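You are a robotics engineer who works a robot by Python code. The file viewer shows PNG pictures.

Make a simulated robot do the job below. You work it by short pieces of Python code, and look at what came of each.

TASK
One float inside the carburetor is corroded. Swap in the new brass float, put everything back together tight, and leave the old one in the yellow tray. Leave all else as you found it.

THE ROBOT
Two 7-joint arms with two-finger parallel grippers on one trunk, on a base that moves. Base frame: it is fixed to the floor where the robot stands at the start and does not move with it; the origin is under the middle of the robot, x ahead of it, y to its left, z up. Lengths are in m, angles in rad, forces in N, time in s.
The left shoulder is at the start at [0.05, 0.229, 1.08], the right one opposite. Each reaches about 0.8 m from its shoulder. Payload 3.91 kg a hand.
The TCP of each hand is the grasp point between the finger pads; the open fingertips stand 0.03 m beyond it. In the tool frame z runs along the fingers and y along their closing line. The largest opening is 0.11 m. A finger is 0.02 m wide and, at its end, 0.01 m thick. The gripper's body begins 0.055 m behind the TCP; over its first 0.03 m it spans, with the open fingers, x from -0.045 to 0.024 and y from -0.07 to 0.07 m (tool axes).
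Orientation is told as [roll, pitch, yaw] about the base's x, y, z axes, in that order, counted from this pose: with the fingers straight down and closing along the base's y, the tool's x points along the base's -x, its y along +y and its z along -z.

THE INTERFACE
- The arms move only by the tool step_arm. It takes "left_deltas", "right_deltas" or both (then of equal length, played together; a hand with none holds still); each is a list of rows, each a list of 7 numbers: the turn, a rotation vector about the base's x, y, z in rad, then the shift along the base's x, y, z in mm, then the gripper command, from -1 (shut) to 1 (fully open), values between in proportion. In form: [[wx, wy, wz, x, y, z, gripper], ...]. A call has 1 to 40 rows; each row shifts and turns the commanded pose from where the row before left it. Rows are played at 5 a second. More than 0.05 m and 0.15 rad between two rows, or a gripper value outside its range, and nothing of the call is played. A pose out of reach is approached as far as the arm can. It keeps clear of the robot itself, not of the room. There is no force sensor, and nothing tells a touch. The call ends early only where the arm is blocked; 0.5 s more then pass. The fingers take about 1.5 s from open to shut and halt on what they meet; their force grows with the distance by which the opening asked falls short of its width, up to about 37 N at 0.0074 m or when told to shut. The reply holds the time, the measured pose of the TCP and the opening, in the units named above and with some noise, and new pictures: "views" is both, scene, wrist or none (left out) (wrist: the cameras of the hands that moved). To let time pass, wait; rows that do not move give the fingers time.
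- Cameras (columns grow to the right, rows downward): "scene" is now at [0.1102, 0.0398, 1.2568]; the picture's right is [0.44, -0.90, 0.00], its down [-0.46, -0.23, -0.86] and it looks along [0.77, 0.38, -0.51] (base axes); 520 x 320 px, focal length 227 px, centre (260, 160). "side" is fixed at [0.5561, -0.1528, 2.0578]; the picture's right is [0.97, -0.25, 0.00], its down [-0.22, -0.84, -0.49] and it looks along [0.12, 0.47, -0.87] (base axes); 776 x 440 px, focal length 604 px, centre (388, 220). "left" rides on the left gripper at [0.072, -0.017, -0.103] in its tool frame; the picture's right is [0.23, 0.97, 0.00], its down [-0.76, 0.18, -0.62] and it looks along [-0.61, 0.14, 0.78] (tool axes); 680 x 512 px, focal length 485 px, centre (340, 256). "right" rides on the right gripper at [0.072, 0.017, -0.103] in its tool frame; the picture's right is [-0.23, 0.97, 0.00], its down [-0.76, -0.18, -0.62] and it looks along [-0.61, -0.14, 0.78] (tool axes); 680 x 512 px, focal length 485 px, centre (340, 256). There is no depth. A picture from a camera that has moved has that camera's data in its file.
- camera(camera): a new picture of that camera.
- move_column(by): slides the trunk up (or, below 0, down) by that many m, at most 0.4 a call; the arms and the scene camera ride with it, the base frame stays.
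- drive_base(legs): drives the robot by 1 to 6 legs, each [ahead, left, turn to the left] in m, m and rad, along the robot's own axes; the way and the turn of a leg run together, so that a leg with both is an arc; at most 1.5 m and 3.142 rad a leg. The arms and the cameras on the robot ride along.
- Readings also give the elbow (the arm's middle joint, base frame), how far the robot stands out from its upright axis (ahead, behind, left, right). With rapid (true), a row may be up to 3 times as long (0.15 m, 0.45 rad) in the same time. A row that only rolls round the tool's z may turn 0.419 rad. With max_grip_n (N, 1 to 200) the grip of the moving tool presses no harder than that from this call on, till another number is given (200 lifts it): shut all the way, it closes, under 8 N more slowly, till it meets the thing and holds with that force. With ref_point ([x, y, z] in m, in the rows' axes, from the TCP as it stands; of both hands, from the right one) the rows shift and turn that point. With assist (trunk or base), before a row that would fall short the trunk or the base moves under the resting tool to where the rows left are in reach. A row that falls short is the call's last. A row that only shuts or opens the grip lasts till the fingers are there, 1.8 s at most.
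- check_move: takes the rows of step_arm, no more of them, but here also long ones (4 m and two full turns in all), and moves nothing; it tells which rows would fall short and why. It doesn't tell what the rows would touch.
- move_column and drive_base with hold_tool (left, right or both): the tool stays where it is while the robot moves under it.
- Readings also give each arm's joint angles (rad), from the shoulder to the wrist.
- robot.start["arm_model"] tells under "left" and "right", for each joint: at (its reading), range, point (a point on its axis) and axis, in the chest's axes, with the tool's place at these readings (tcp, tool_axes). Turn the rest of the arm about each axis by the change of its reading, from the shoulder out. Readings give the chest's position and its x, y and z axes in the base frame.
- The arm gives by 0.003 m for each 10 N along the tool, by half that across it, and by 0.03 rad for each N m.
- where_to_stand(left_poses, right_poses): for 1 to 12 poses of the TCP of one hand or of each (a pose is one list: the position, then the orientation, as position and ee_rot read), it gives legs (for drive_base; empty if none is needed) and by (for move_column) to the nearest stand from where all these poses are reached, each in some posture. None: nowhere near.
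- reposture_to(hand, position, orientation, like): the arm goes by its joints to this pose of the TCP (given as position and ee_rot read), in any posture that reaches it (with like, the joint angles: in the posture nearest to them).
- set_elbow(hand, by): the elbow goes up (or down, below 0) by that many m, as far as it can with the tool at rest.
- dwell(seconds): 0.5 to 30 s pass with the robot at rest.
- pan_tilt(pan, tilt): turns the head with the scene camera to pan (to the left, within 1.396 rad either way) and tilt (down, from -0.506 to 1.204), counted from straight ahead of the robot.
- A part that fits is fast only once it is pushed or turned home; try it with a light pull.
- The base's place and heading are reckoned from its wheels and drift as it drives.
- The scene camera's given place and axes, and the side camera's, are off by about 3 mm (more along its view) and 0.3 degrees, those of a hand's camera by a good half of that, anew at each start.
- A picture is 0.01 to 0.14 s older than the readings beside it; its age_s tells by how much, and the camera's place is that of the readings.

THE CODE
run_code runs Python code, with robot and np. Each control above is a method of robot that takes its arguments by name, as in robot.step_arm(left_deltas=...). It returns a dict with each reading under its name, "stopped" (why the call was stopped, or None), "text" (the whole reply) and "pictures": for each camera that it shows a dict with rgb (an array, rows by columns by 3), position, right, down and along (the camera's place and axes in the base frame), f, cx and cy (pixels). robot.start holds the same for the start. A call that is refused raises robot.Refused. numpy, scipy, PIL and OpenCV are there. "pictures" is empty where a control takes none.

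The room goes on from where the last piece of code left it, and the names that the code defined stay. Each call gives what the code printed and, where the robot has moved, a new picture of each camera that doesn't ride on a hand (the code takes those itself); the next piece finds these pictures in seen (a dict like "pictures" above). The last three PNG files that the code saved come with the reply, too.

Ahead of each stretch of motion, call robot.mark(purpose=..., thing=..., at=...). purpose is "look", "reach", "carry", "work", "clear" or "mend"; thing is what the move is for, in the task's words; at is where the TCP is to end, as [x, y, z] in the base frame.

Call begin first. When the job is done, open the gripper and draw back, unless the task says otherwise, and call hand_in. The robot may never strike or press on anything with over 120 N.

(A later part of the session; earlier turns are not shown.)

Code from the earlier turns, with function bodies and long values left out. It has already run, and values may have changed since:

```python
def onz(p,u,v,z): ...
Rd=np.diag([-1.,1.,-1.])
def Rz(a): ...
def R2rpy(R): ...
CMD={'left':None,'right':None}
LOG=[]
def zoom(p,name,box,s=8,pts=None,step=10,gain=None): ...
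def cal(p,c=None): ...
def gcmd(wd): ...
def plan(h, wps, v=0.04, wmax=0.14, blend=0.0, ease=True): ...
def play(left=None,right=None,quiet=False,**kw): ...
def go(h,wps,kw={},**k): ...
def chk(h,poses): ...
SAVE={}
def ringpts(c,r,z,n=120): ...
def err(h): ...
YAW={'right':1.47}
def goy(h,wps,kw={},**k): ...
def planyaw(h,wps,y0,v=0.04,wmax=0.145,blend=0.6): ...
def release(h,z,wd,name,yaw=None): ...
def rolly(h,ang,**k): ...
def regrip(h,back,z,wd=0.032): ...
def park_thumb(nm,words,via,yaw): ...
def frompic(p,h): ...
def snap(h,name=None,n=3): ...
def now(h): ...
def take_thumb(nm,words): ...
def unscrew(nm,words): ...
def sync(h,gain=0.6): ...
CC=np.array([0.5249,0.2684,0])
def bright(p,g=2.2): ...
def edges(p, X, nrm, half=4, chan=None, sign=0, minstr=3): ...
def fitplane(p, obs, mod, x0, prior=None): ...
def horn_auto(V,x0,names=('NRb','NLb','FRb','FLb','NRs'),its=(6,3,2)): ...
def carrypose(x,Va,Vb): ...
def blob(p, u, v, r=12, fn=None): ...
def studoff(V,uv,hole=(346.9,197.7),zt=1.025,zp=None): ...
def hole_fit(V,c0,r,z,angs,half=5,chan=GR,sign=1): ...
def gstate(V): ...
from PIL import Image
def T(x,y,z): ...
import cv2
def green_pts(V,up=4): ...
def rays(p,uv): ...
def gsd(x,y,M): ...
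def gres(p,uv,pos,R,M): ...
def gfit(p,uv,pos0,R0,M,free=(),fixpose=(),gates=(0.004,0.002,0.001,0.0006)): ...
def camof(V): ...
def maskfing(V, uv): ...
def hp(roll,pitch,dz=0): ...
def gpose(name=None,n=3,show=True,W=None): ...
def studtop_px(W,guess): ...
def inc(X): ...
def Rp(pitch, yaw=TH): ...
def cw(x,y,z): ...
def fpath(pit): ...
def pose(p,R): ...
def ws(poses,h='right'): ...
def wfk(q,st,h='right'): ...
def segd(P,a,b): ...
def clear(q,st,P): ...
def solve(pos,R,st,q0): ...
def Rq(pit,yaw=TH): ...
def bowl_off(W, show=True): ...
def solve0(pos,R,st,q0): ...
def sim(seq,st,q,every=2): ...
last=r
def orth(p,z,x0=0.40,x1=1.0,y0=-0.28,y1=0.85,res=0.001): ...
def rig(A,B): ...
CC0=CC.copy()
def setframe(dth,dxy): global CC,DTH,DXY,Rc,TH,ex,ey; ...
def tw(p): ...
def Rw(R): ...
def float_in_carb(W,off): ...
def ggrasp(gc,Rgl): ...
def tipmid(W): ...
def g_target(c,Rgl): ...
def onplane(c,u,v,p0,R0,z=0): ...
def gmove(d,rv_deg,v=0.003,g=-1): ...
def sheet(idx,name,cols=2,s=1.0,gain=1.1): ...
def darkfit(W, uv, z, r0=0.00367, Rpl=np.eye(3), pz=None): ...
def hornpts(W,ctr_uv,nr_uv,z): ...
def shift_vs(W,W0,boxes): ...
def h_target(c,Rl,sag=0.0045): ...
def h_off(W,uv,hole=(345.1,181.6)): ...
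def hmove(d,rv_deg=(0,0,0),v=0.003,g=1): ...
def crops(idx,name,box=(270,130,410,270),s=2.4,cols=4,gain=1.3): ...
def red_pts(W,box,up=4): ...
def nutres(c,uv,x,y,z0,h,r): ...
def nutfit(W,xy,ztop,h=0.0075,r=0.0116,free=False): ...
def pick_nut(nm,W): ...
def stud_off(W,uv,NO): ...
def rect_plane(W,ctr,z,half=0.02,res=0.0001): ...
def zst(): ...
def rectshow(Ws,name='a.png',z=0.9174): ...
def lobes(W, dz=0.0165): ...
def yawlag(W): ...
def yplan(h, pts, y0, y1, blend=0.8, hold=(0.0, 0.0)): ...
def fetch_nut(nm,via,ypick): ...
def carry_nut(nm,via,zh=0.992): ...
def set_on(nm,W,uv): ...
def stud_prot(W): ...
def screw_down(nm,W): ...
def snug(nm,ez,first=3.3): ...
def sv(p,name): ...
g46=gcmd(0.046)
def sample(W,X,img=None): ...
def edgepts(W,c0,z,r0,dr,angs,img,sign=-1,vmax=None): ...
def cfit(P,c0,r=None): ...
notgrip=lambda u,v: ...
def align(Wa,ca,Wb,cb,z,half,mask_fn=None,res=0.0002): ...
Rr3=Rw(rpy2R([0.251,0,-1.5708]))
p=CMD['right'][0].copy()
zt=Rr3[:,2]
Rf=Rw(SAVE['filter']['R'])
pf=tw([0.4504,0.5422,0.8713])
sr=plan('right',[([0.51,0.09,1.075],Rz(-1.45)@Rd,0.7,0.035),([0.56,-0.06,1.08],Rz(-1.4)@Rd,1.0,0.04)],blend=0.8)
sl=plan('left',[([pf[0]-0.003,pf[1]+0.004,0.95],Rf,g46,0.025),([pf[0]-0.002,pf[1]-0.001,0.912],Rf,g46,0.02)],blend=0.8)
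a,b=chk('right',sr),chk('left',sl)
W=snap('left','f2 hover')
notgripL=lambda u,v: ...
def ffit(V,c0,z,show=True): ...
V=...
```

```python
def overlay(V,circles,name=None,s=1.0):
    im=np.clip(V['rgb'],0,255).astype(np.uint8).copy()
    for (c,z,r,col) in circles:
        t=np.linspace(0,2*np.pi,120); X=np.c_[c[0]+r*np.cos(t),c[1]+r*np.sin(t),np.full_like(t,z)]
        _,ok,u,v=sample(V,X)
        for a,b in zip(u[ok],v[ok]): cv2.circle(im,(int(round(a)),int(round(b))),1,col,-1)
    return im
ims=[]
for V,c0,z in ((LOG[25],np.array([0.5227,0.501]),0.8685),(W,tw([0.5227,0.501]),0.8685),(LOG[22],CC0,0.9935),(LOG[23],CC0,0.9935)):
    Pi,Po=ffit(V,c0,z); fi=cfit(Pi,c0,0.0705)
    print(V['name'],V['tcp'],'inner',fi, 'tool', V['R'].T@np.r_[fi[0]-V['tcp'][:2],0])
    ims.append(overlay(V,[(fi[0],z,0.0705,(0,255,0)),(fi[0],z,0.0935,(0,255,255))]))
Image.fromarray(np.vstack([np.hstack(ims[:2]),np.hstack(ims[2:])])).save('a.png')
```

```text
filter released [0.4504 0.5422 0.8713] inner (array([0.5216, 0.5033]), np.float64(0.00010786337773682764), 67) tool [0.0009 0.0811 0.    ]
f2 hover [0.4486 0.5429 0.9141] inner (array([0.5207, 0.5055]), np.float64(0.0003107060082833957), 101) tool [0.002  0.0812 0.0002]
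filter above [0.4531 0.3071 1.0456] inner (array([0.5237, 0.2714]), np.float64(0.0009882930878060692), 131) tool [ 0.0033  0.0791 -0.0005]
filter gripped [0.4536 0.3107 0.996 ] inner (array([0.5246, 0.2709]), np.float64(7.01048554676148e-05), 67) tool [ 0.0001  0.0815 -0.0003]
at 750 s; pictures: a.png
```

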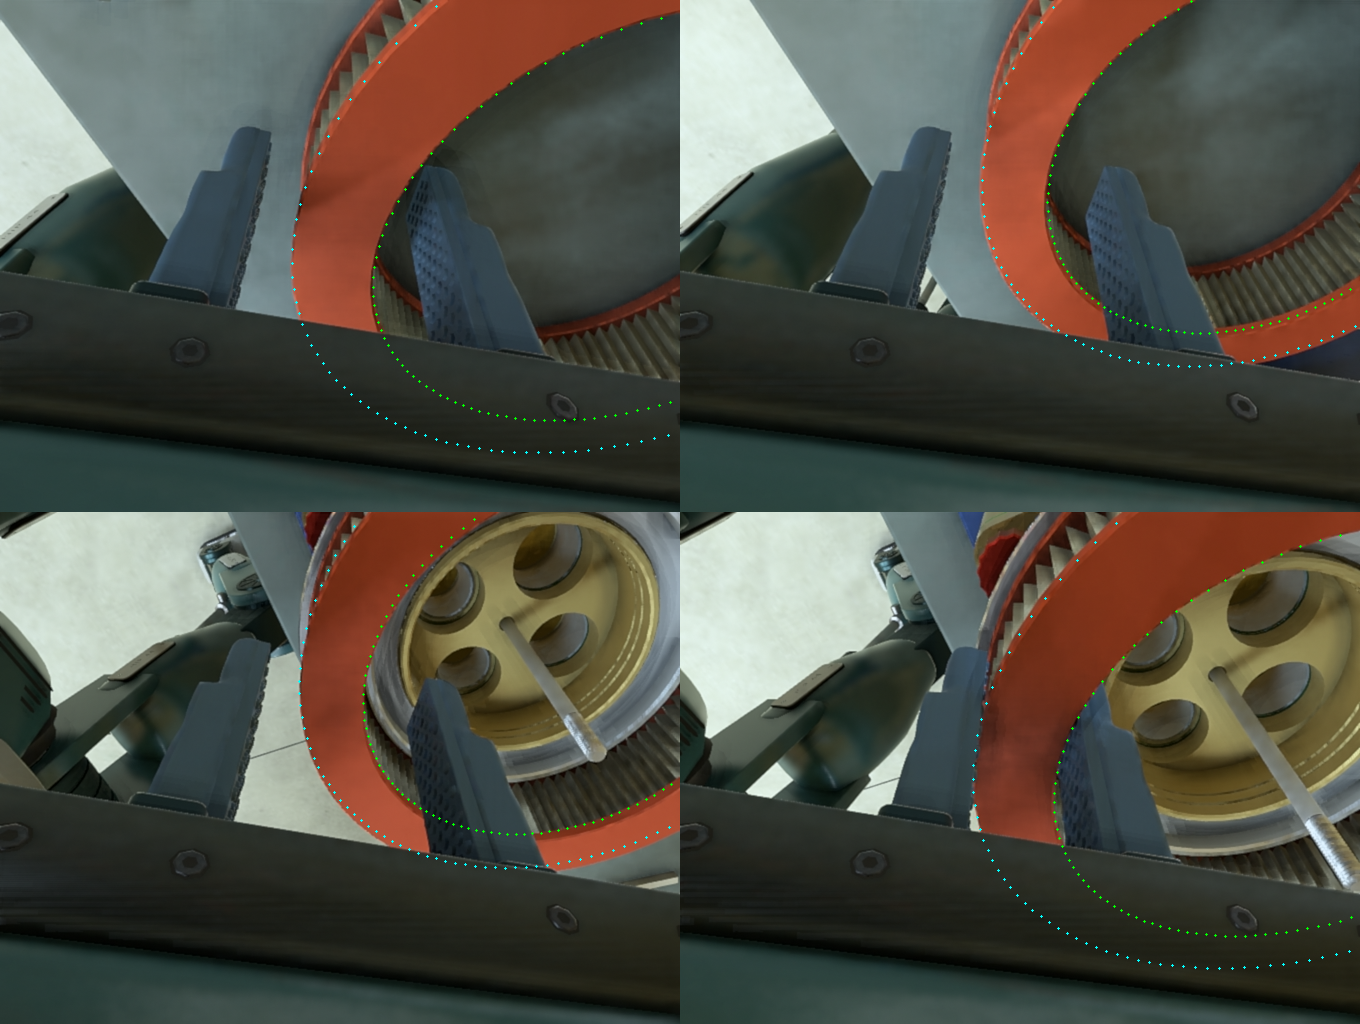

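```python
p=CMD['left'][0].copy(); p=np.array([p[0]+0.0003,p[1]+0.001,0.8705])
go('left',[(p,Rf,g46,0.018)])
play(left=[[p,Rf,-1]],max_grip_n=25)
F0=snap('left','f2 grip'); print(F0['tcp'],R2rpy(F0['R']),F0['w']); sheet([23,F0],'a.png',2,1.0)
for V,c0,z in ((F0,tw([0.5227,0.501]),0.8685),(LOG[23],CC0,0.9935)):
    Pi,Po=ffit(V,c0,z); fi=cfit(Pi,c0,0.0705)
    print(V['name'],V['tcp'],'inner',fi, 'tool', V['R'].T@np.r_[fi[0]-V['tcp'][:2],0])
```

```text
left t 750.7 pos [0.4503 0.5448 0.8747] err mm [3.1 0.6 4.2] rpy [0.002, 0.001, -2.075] rot err [-0.    -0.002  0.002] w 0.0459 q [1.03, 1.04, -1.5, 2.26, -2.04, 1.44, 2.16]
left t 752.1 pos [0.4501 0.5447 0.8747] err mm [2.9 0.5 4.2] rpy [0.002, 0.001, -2.077] rot err [-0.    -0.002  0.   ] w 0.0235 q [1.03, 1.04, -1.5, 2.26, -2.04, 1.44, 2.16]
[0.4501 0.5442 0.8734] [ 0.0001  0.0021 -2.0751] 0.0235
f2 grip [0.4501 0.5442 0.8734] inner (array([0.5221, 0.5058]), np.float64(7.331970766069618e-05), 67) tool [0.0012 0.0816 0.    ]
filter gripped [0.4536 0.3107 0.996 ] inner (array([0.5246, 0.2709]), np.float64(7.01048554676148e-05), 67) tool [ 0.0001  0.0815 -0.0003]
at 752 s; pictures: scene, side, a.png
```

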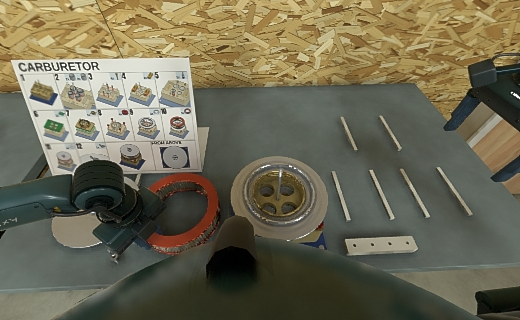

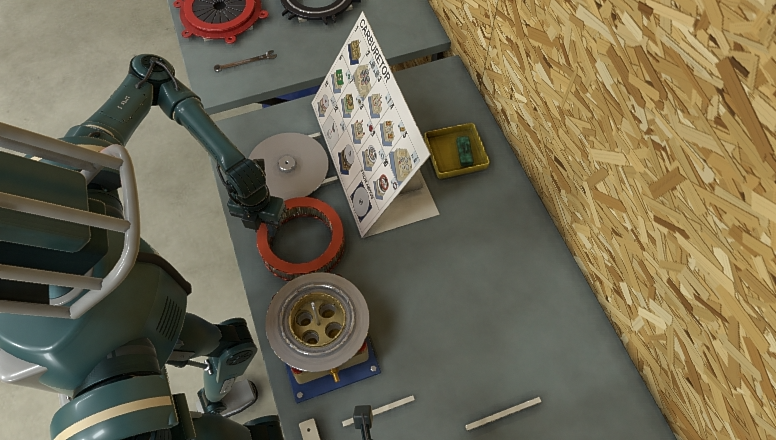

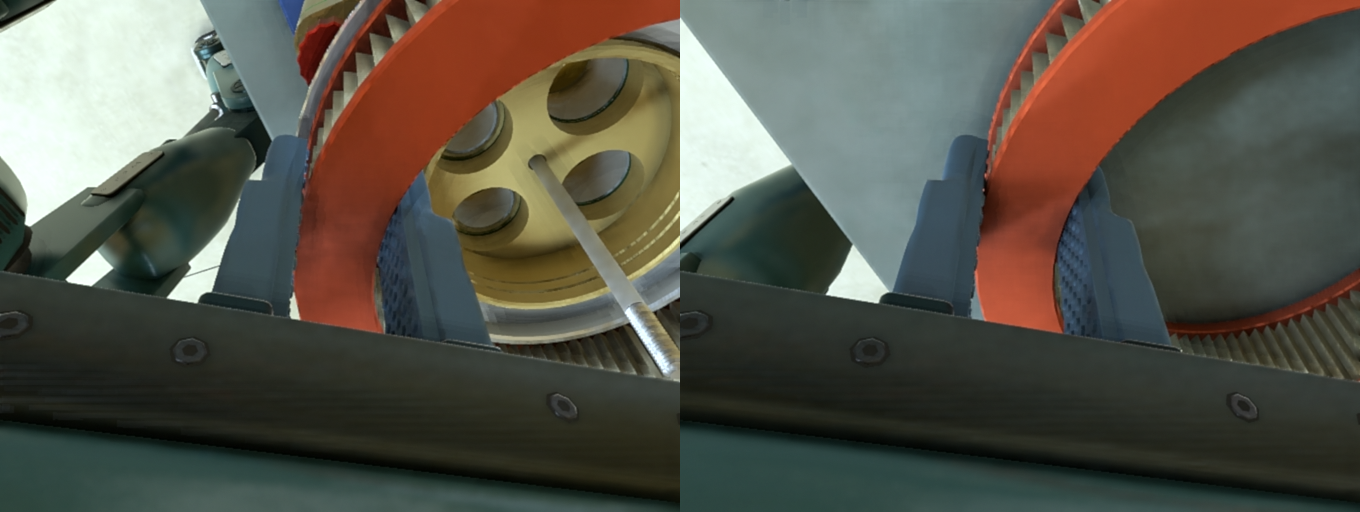

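```python
pt=tw([0.4536,0.3107,0.999])-np.r_[(F0['R']@[0.0011,0,0])[:2],0]; print(pt)
p=CMD['left'][0].copy()
wps=[(p+[0,0,0.06],Rf,-1,0.02),([0.452,0.52,1.02],Rf,-1,0.035),([0.455,0.455,1.10],Rf,-1,0.035),([pt[0],pt[1],1.10],Rf,-1,0.035),([pt[0],pt[1],1.02],Rf,-1,0.02)]
seq=plan('left',wps,blend=0.8); t=chk('left',seq); print(len(seq),t)
for s in seq: 
    c=s[0]+Rf@[0,0.0815,0]; print(np.round(s[0],3),round(np.hypot(*(c[:2]-CC[:2])),3),round(s[0][2]-0.0545,3))
assert t.startswith('every')
robot.mark(purpose='carry',thing='air filter',at=list(map(float,pt)))
play(left=seq)
W=snap('left','f2 over'); print(W['tcp'],R2rpy(W['R']),W['w']); sheet([23,W],'a.png',2,1.0)
print(shift_vs(W,F0,[(310,40,400,120),(440,60,520,130)]))
```

```text
[0.4529 0.3118 0.999 ]
19 every row is in reach
[0.447 0.544 0.877] 0.234 0.822
[0.447 0.544 0.894] 0.234 0.839
[0.447 0.544 0.913] 0.234 0.858
[0.448 0.542 0.936] 0.231 0.881
[0.449 0.535 0.965] 0.224 0.911
[0.451 0.526 0.998] 0.215 0.943
[0.452 0.512 1.027] 0.202 0.973
[0.453 0.492 1.054] 0.182 1.0
[0.454 0.471 1.08 ] 0.161 1.025
[0.455 0.446 1.097] 0.135 1.042
[0.454 0.414 1.1  ] 0.103 1.046
[0.454 0.38  1.1  ] 0.07 1.046
[0.453 0.347 1.1  ] 0.036 1.046
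[0.453 0.32  1.096] 0.01 1.041
[0.453 0.312 1.082] 0.002 1.027
[0.453 0.312 1.062] 0.002 1.008
[0.453 0.312 1.043] 0.002 0.989
[0.453 0.312 1.026] 0.002 0.972
[0.453 0.312 1.02 ] 0.002 0.966
left t 756.2 pos [0.4557 0.3096 1.0237] err mm [ 2.8 -2.2  3.7] rpy [-0.001, 0.0, -2.075] rot err [0.    0.001 0.002] w 0.0236 q [1.62, 0.2, -1.57, 2.08, -1.52, 1.56, 2.8]
[0.4558 0.3092 1.0222] [-0.0032  0.0012 -2.0761] 0.0236
[(-1.7, -10.7, 0.69), None]
at 756 s; pictures: scene, side, a.png
```

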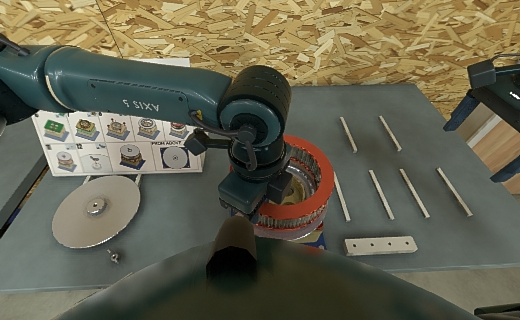

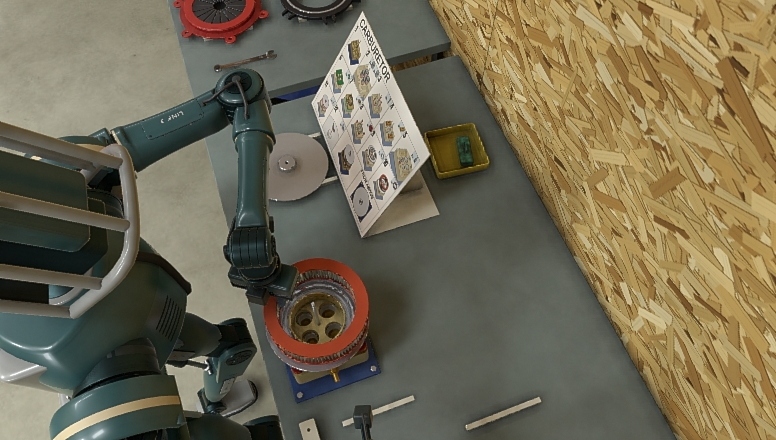

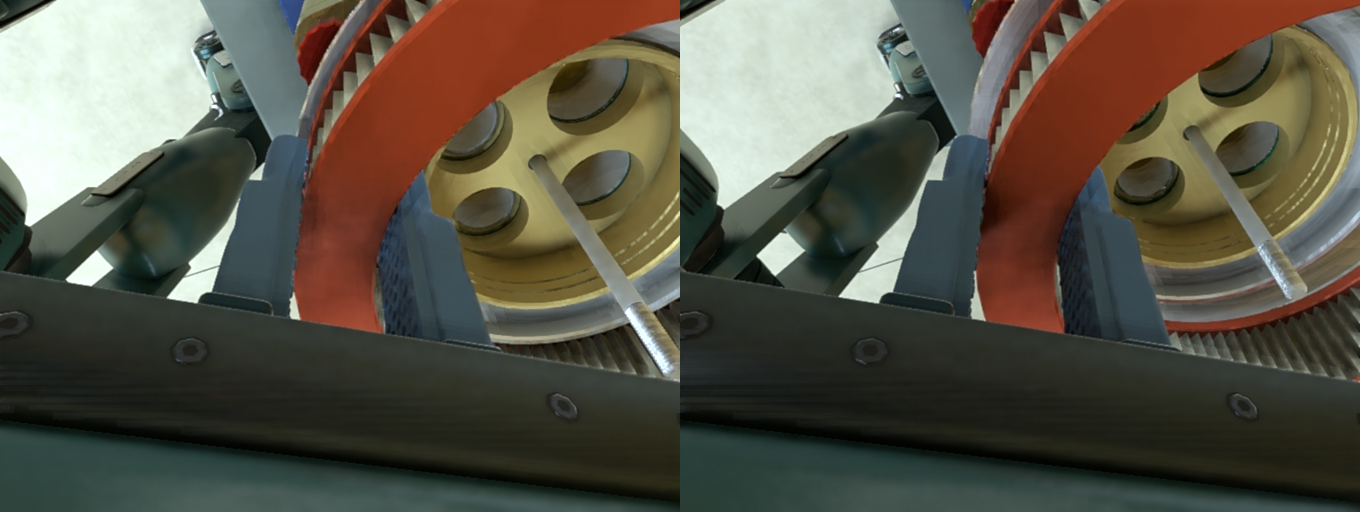

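```python
for ref in (22,23):
    c,cc,A,B=align(LOG[ref],CC0+[0.004,-0.004,0],W,tw(CC0+[0.004,-0.004,0]),0.9175,0.02); print(ref,c-tw(CC0+[0.004,-0.004,0])[:2],cc)
zt=W['tcp'][2]-0.0055
Pi,Po=ffit(W,W['tcp']+W['R']@[0,0.0815,0],zt); fi=cfit(Pi,CC,0.0705); print('filter centre',fi,'tool',W['R'].T@np.r_[fi[0]-W['tcp'][:2],0])
Pi,Po=ffit(F0,F0['tcp']+F0['R']@[0,0.0815,0],F0['tcp'][2]-0.0055); f0=cfit(Pi,[0.522,0.506],0.0705); print('tool F0',F0['R'].T@np.r_[f0[0]-F0['tcp'][:2],0])
zoom(W,'a.png',(440,90,680,360),4)
im=overlay(W,[(CC,0.951,0.0685,(0,255,0)),(CC,0.947,0.051,(0,255,255)),(fi[0],W['tcp'][2]-0.0545,0.0705,(255,0,255)),(CC,1.025,0.002,(255,0,0)),(CC,0.9175,0.004,(255,0,0))])
im2=overlay(LOG[23],[(CC0,0.951,0.0685,(0,255,0)),(CC0,0.947,0.051,(0,255,255)),(CC0,1.025,0.002,(255,0,0)),(CC0,0.9175,0.004,(255,0,0))])
Image.fromarray(np.hstack([im2[:400,280:],im[:400,280:]])).resize((1600,800),Image.BICUBIC).save('b.png')
```

```text
22 [-0.0011  0.    ] 0.8941639179562052
23 [-0.0008 -0.0017] 0.9184808674379077
filter centre (array([0.5278, 0.271 ]), np.float64(0.00013375352076463315), 66) tool [ 0.0015  0.0816 -0.0003]
tool F0 [0.001  0.0817 0.    ]
at 756 s; pictures: a.png, b.png
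```

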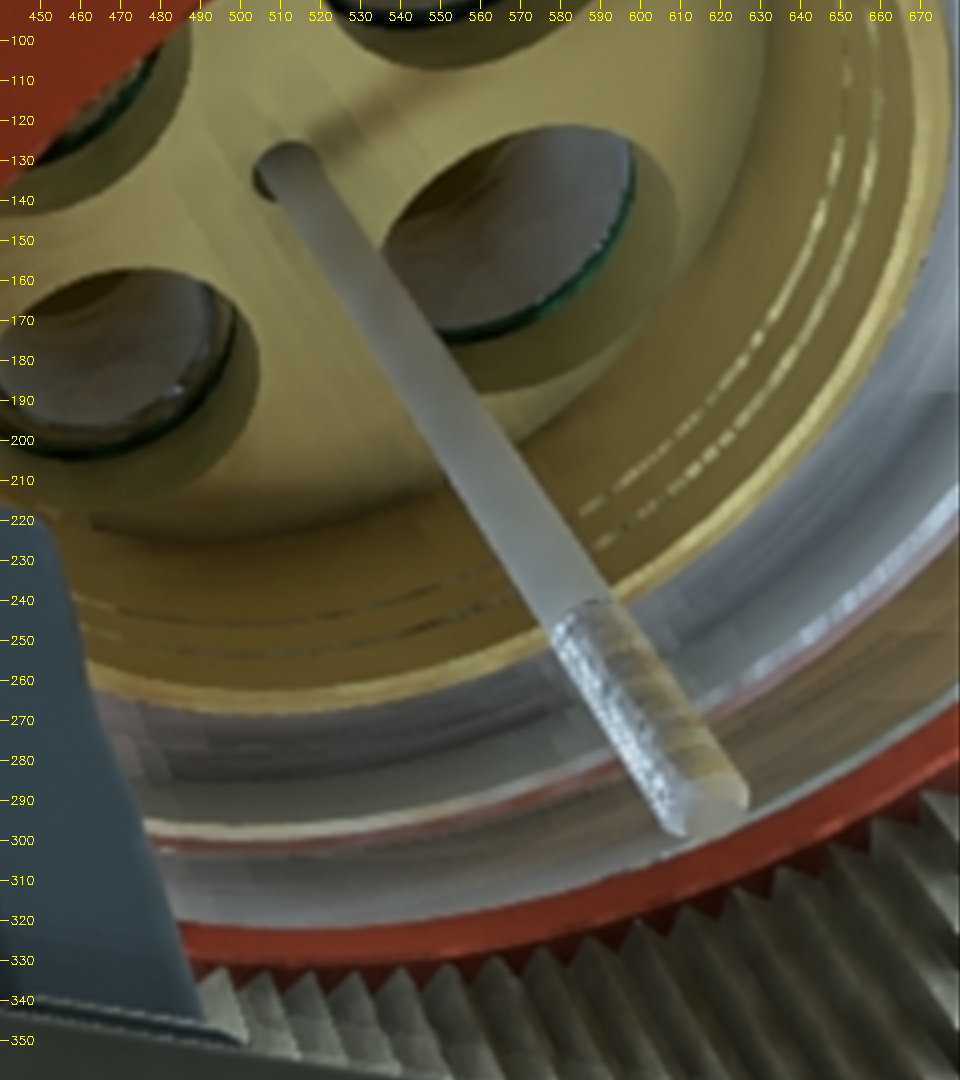

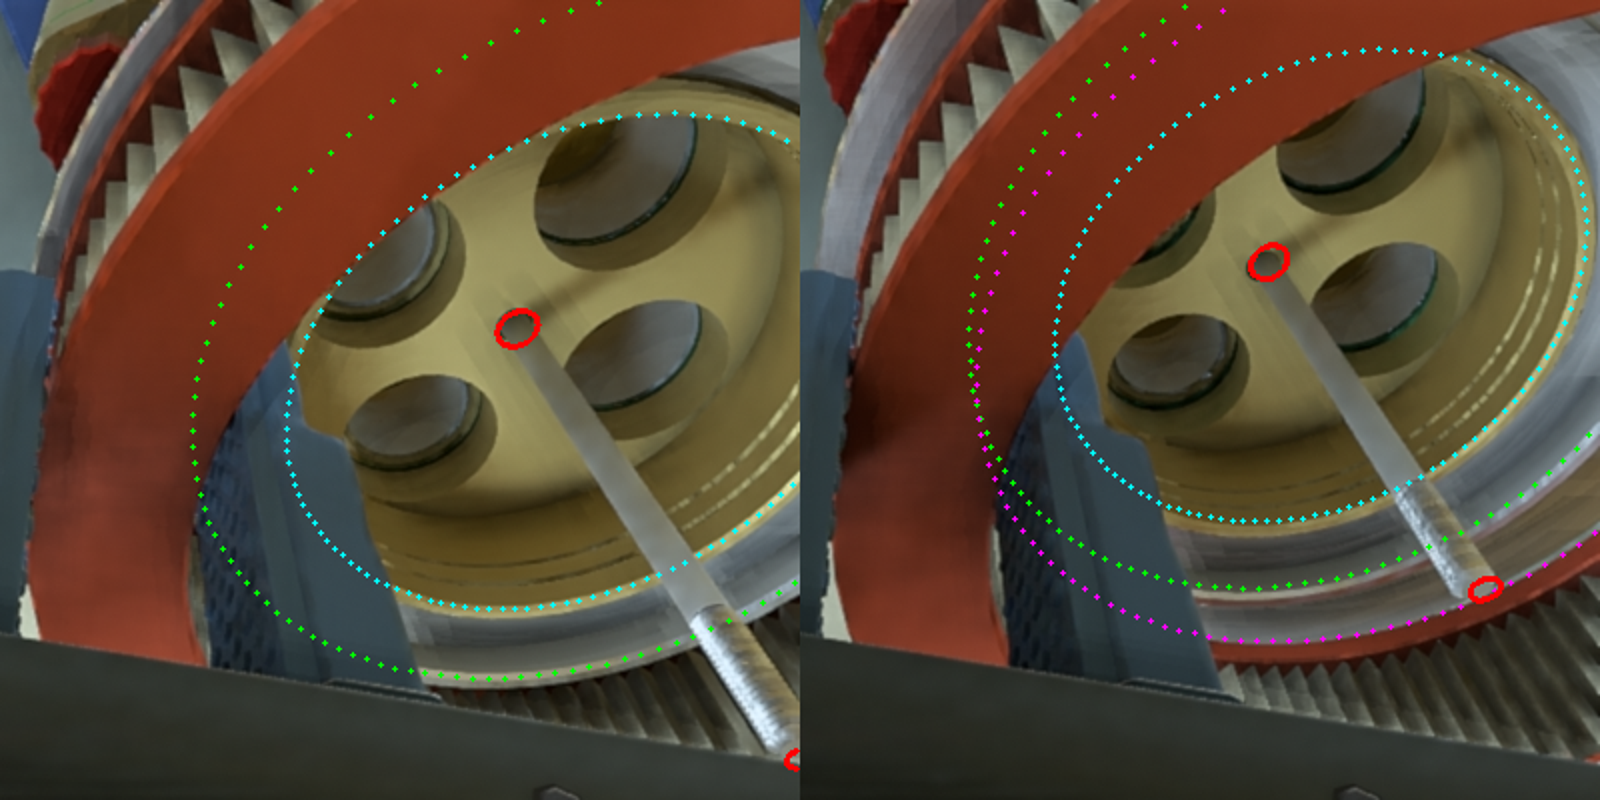

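```python
STUDL=[onz(cal(W),618,292,1.025)]; print(STUDL)
p=CMD['left'][0].copy()
go('left',[([p[0]-0.0036,p[1]+0.0003,1.0065],Rf,-1,0.008)])
W=snap('left','f2 low'); print(W['tcp'],R2rpy(W['R']),W['w'])
def fcheck(W):
    c,cc,A,B=align(LOG[23],CC0+[0.004,-0.004,0],W,tw(CC0+[0.004,-0.004,0]),0.9175,0.02); d=c-tw(CC0+[0.004,-0.004,0])[:2]; print('cover shift',d,cc)
    zt=W['tcp'][2]-0.0055
    Pi,Po=ffit(W,W['tcp']+W['R']@[0,0.0815,0],zt); fi=cfit(Pi,CC,0.0705); print('filter centre',fi[0],'wanted',tw([0.5246,0.2709])+d)
fcheck(W)
sheet([23,W],'a.png',2,1.0)
```

```text
[array([0.5238, 0.2721, 1.025 ])]
left t 757.5 pos [0.4512 0.3097 1.0085] err mm [ 1.9 -2.4  2. ] rpy [-0.001, 0.0, -2.077] rot err [0.    0.001 0.   ] w 0.0236 q [1.6, 0.2, -1.6, 2.09, -1.56, 1.54, 2.81]
[0.4526 0.3111 1.0086] [-0.0019 -0.0004 -2.0761] 0.0236
cover shift [-0.0004 -0.0004] 0.9215870360980161
filter centre [0.5248 0.2731] wanted [0.5243 0.273 ]
at 757 s; pictures: scene, side, a.png
```

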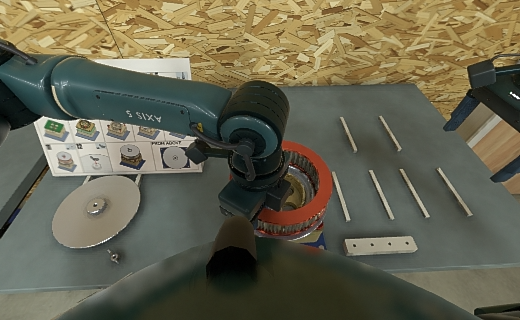

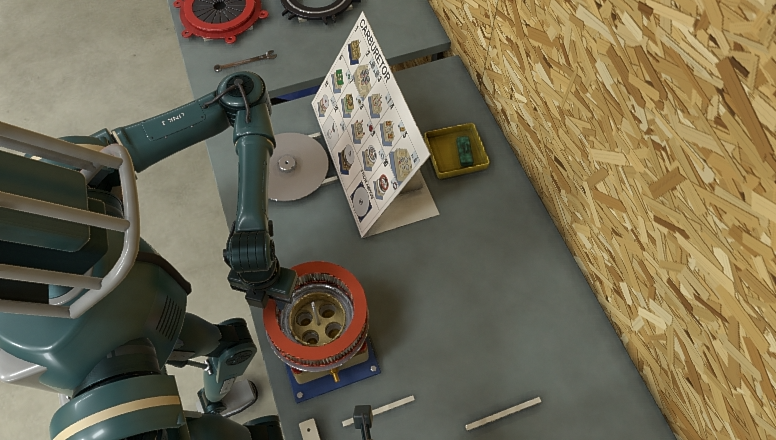

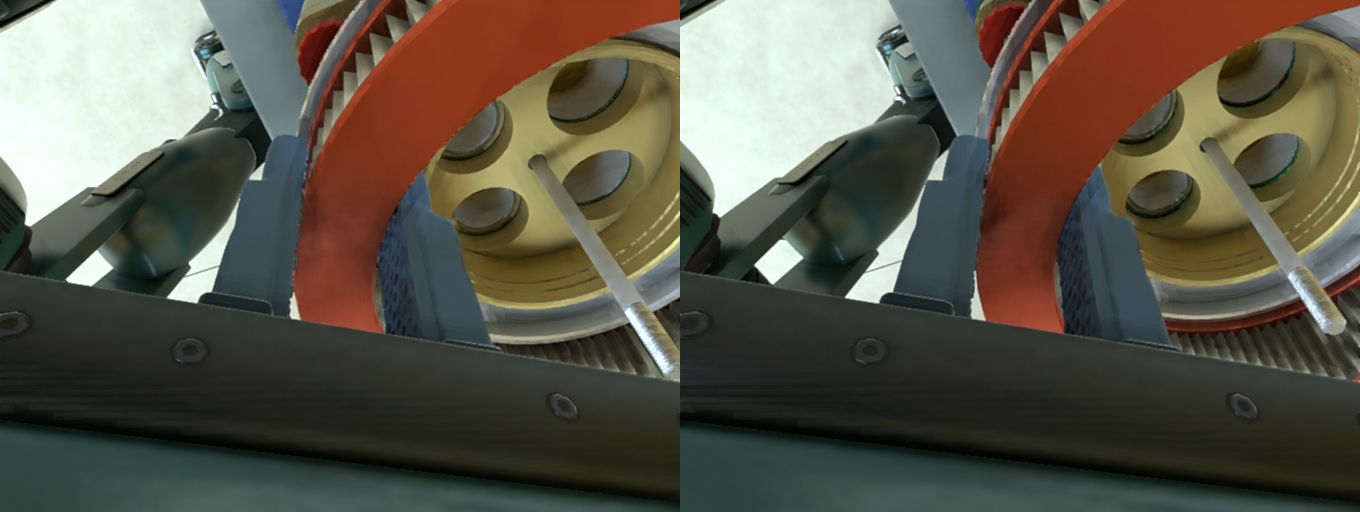

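```python
W1=W
p=CMD['left'][0].copy()
go('left',[([p[0]-0.0003,p[1],0.9955],Rf,-1,0.004)])
W=snap('left','f2 seat'); print(W['tcp'],R2rpy(W['R']),W['w']); fcheck(W)
sheet([23,W],'a.png',2,1.0); zoom(W1,'b.png',(600,260,680,360),8)
```

```text
left t 758.5 pos [0.4508 0.3104 0.9998] err mm [ 1.8 -1.7  4.3] rpy [0.007, 0.0, -2.077] rot err [-0.003 -0.006  0.   ] w 0.0236 q [1.58, 0.2, -1.62, 2.1, -1.59, 1.52, 2.82]
[0.4534 0.3123 1.    ] [ 0.0061  0.0005 -2.077 ] 0.0236
cover shift [ 0.001  -0.0004] 0.9220276822199777
filter centre [0.5256 0.2741] wanted [0.5257 0.273 ]
at 759 s; pictures: scene, side, a.png, b.png
```

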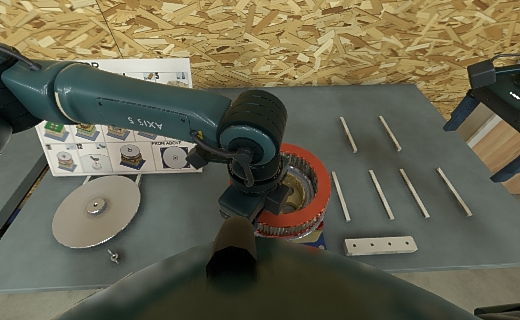

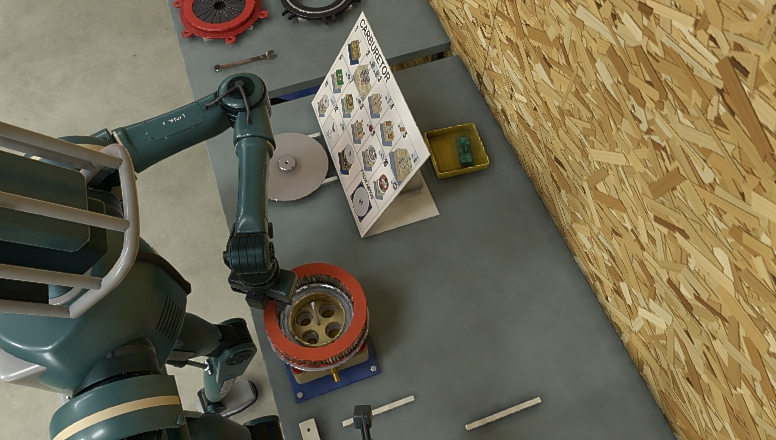

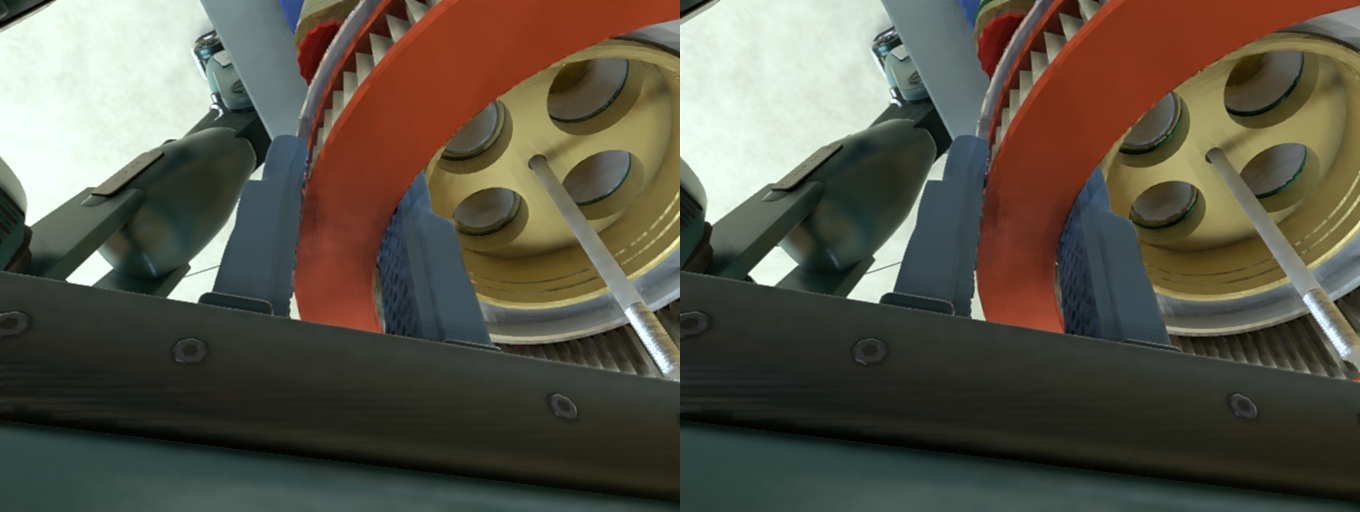

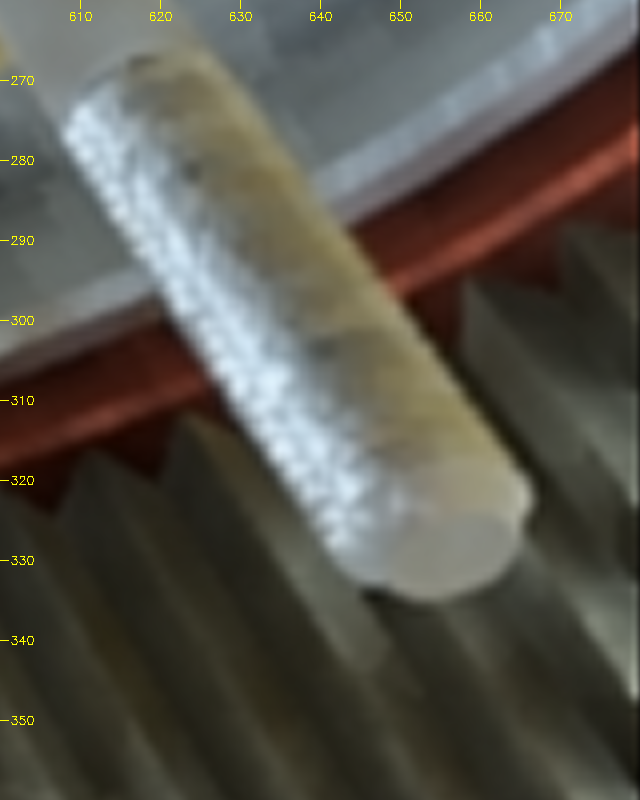

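```python
STUDL.append(onz(cal(W1),656,329.3,1.025))
p=CMD['left'][0].copy()
robot.mark(purpose='clear',thing='air filter',at=[float(p[0]),float(p[1]),1.05])
play(left=[[p+[0,0,0.001],Rf,g46]],max_grip_n=200,quiet=True)
go('left',[([p[0]+0.003,p[1]-0.002,1.05],Rf,gcmd(0.048),0.025)])
W2=snap('left','f2 clear',4); print(W2['tcp'],R2rpy(W2['R']))
sheet([22,W2],'a.png',2,1.0); zoom(W2,'b.png',(540,190,620,270),10)
for V,c0 in ((LOG[22],CC0),(W2,CC)):
    Pi,Po=ffit(V,c0,0.9935); print(cfit(Pi,c0),cfit(Po,c0))
c,cc,A,B=align(LOG[22],CC0+[0.004,-0.004,0],W2,tw(CC0+[0.004,-0.004,0]),0.9175,0.02); print(c-tw(CC0+[0.004,-0.004,0])[:2],cc)
sheet([17,18,19,20,21],'c.png',3,0.7)
```

```text
left t 760.8 pos [0.4558 0.3086 1.0517] err mm [ 3.8 -1.5  1.7] rpy [-0.002, -0.004, -2.077] rot err [-0.003  0.004  0.   ] w 0.0476 q [1.66, 0.2, -1.5, 2.07, -1.45, 1.6, 2.79]
[0.457  0.3092 1.0525] [-0.0019 -0.0056 -2.0768]
(array([0.522 , 0.2702, 0.0688]), np.float64(0.00018850393514113772), 131) (array([0.5255, 0.2688, 0.0962]), np.float64(0.0001909774595012445), 84)
(array([0.5233, 0.2736, 0.0688]), np.float64(0.0001388021812624013), 137) (array([0.5261, 0.2721, 0.0953]), np.float64(0.000118750354580692), 100)
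[-0.0001  0.0003] 0.9563363577052543
at 761 s; pictures: scene, side, a.png, b.png, c.png
```

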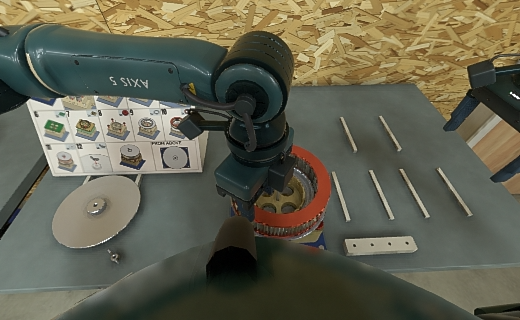

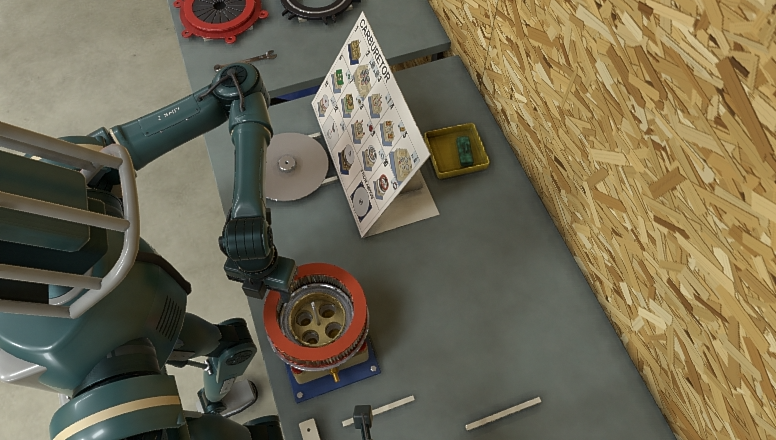

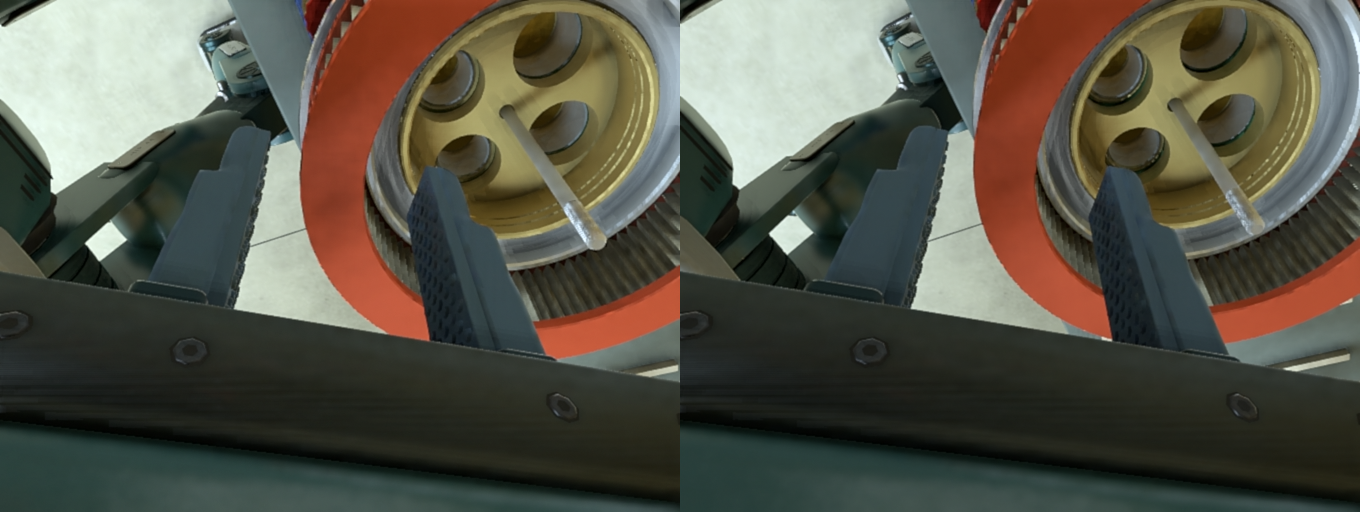

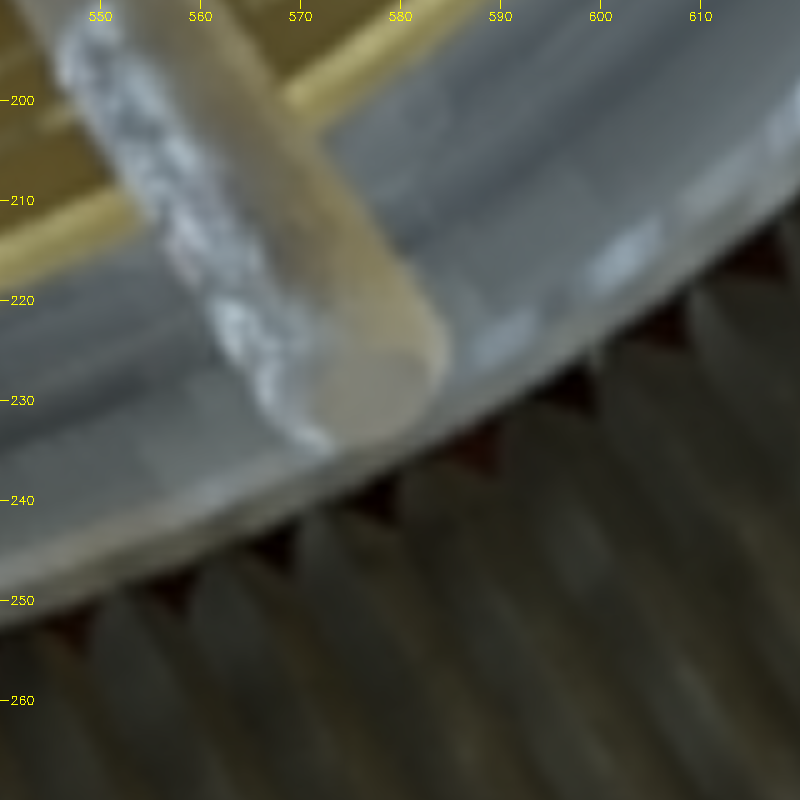

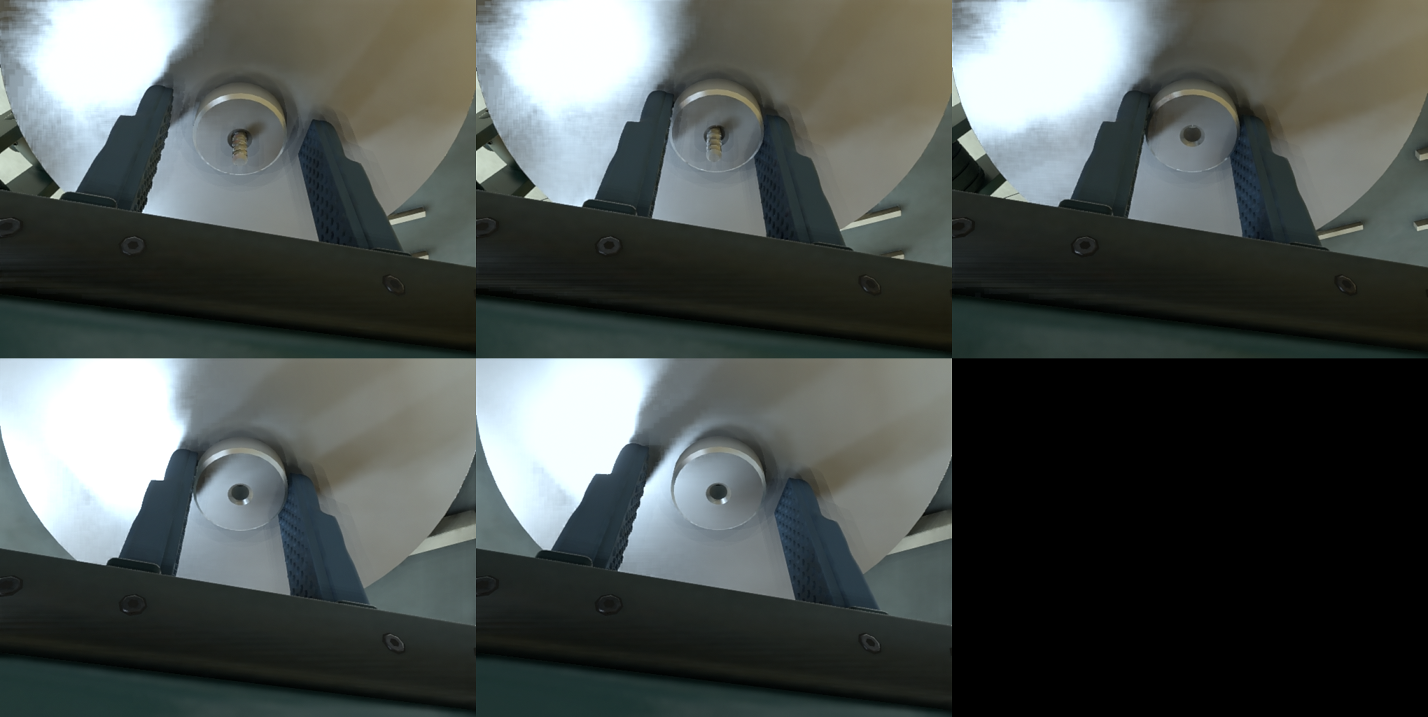

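```python
STUDL.append(onz(cal(W2),577,229.8,1.025)); print(STUDL)
pl=tw([0.5282,0.7131,0.865]); print(pl)
g60=gcmd(0.06)
seq=plan('left',[([0.48,0.47,1.045],Rf,g60,0.04),([pl[0]-0.012,pl[1]-0.03,0.95],Rf,g60,0.045),([pl[0]-0.002,pl[1]-0.001,0.89],Rf,g60,0.025)],blend=0.9)
t=chk('left',seq); print(len(seq),t); assert t.startswith('every')
robot.mark(purpose='reach',thing='air cleaner lid',at=list(map(float,pl)))
play(left=seq)
W=snap('left','l2 hover'); print(W['tcp'],R2rpy(W['R'])); sheet([21,W],'a.png',2,1.0); zoom(W,'b.png',(260,70,420,230),6); zoom(LOG[21],'c.png',(260,100,420,260),6)
```

```text
[array([0.5238, 0.2721, 1.025 ]), array([0.5242, 0.2726, 1.025 ]), array([0.5252, 0.2712, 1.025 ])]
[0.5256 0.7156 0.865 ]
14 every row is in reach
left t 764.0 pos [0.5252 0.7121 0.8954] err mm [ 1.6 -2.5  5.4] rpy [-0.002, -0.002, -2.075] rot err [-0.001  0.003  0.002] w 0.0602 q [1.3, 1.24, -1.63, 1.82, -1.73, 1.29, 1.52]
[0.5258 0.7123 0.8957] [ 0.0003 -0.0028 -2.0765]
at 764 s; pictures: scene, side, a.png, b.png, c.png
```

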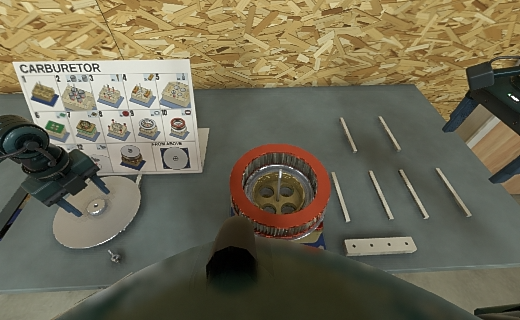

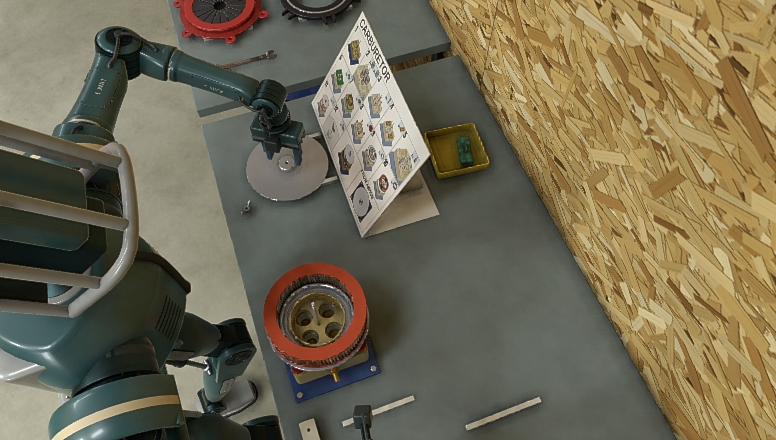

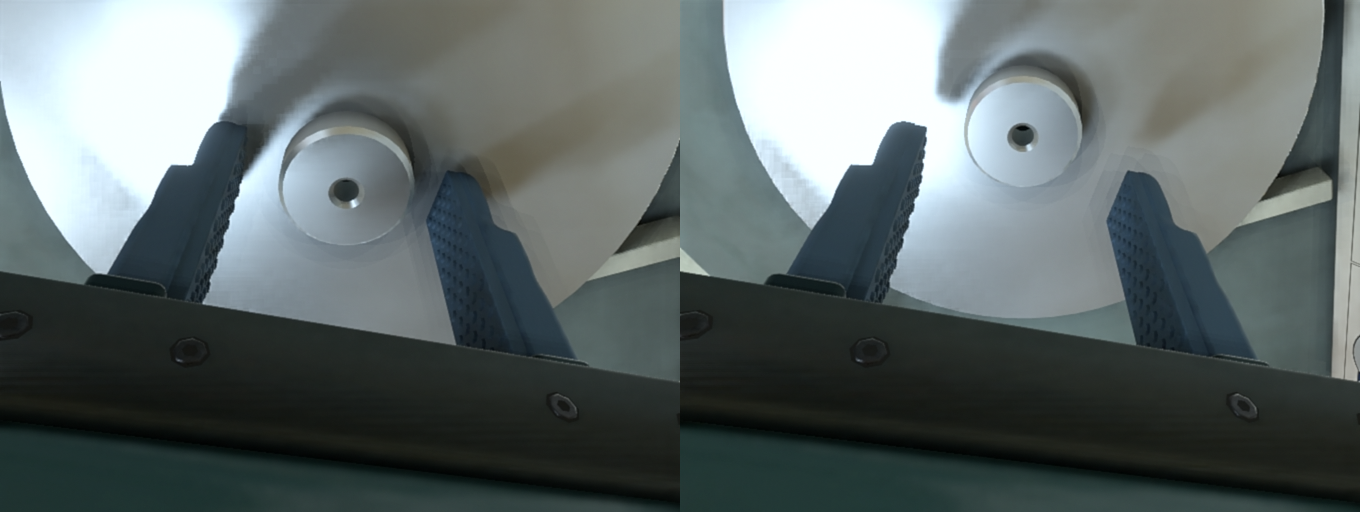

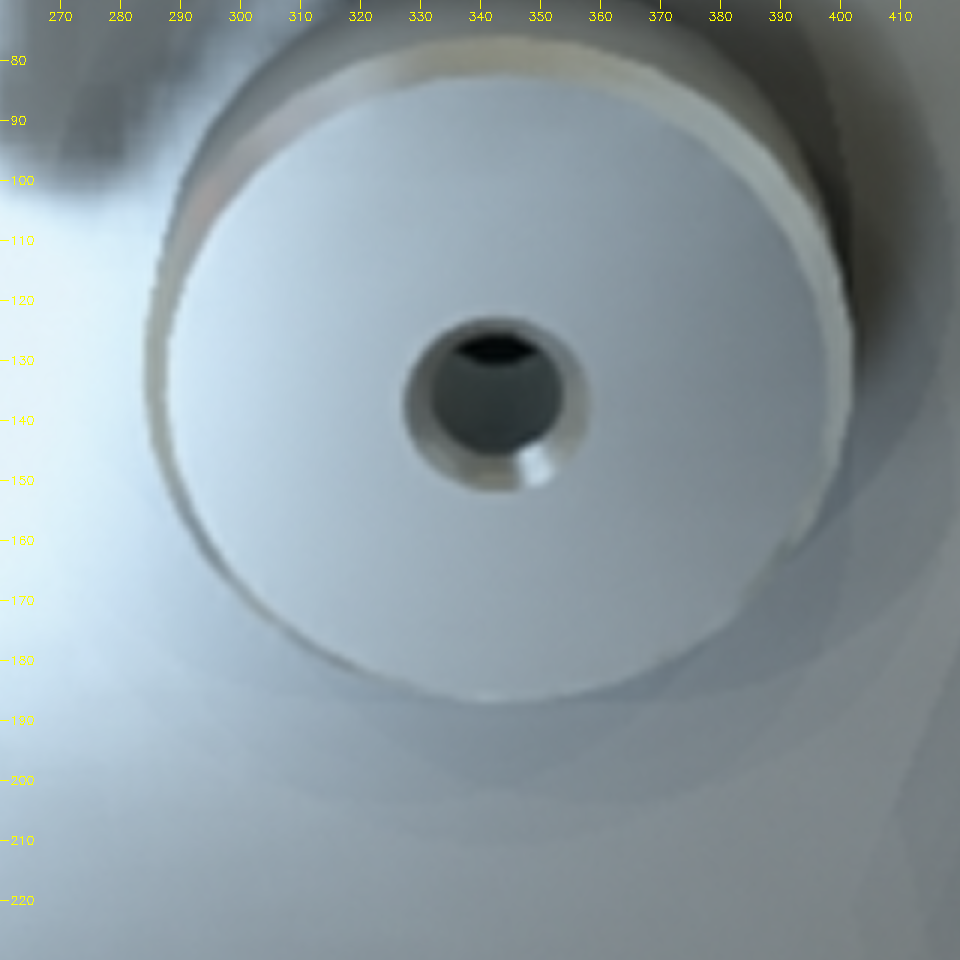

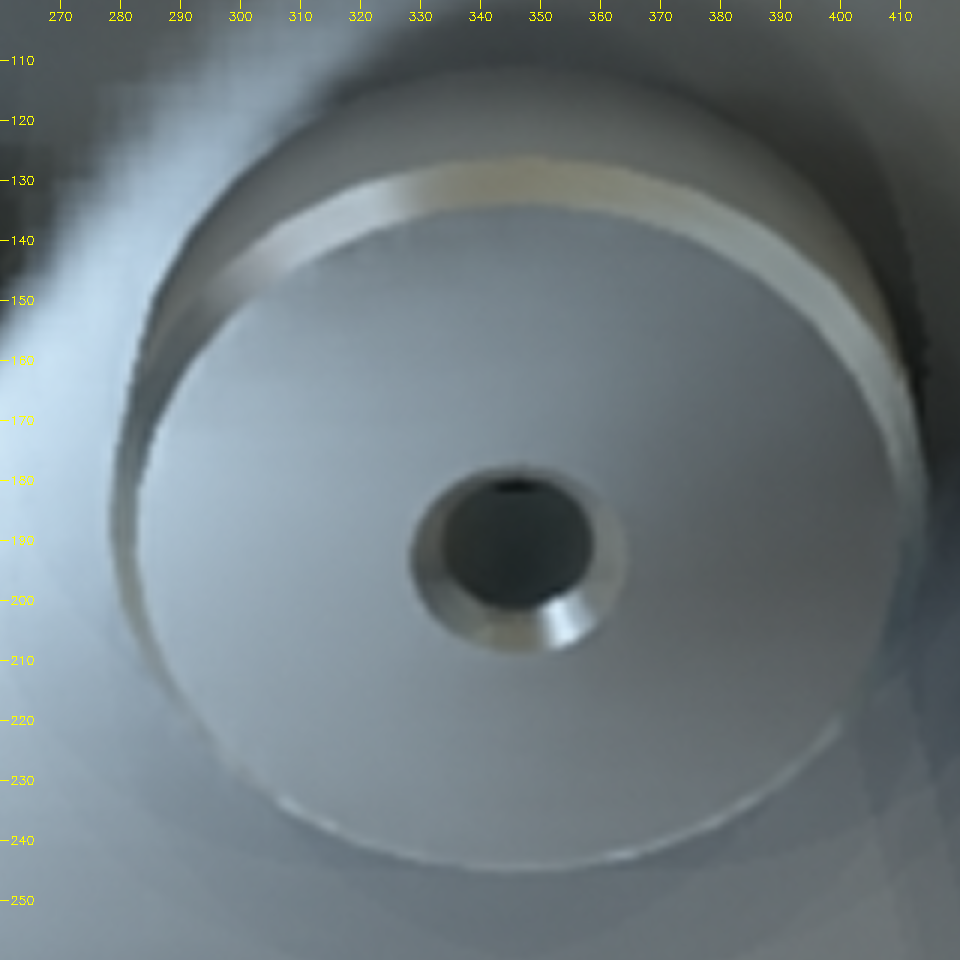

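```python
h0=onz(cal(LOG[21]),346.5,193.2,0.844); h1=onz(cal(W),342.8,137.3,0.844)
print(h0,LOG[21]['R'].T@(h0-LOG[21]['tcp']),h1,tw(h0))
for V,(a,b,v) in ((LOG[21],(278.3,414.5,188)),(W,(284,402,133))):
    print(np.linalg.norm(onz(cal(V),a,v,0.8425)-onz(cal(V),b,v,0.8425)))
```

```text
[0.5291 0.7126 0.844 ] [-0.0001  0.0011  0.021 ] [0.5266 0.715  0.844 ] [0.5266 0.7151 0.844 ]
0.039949130922821124
0.03995702248324208
at 764 s; pictures: none, as the robot has not moved
```

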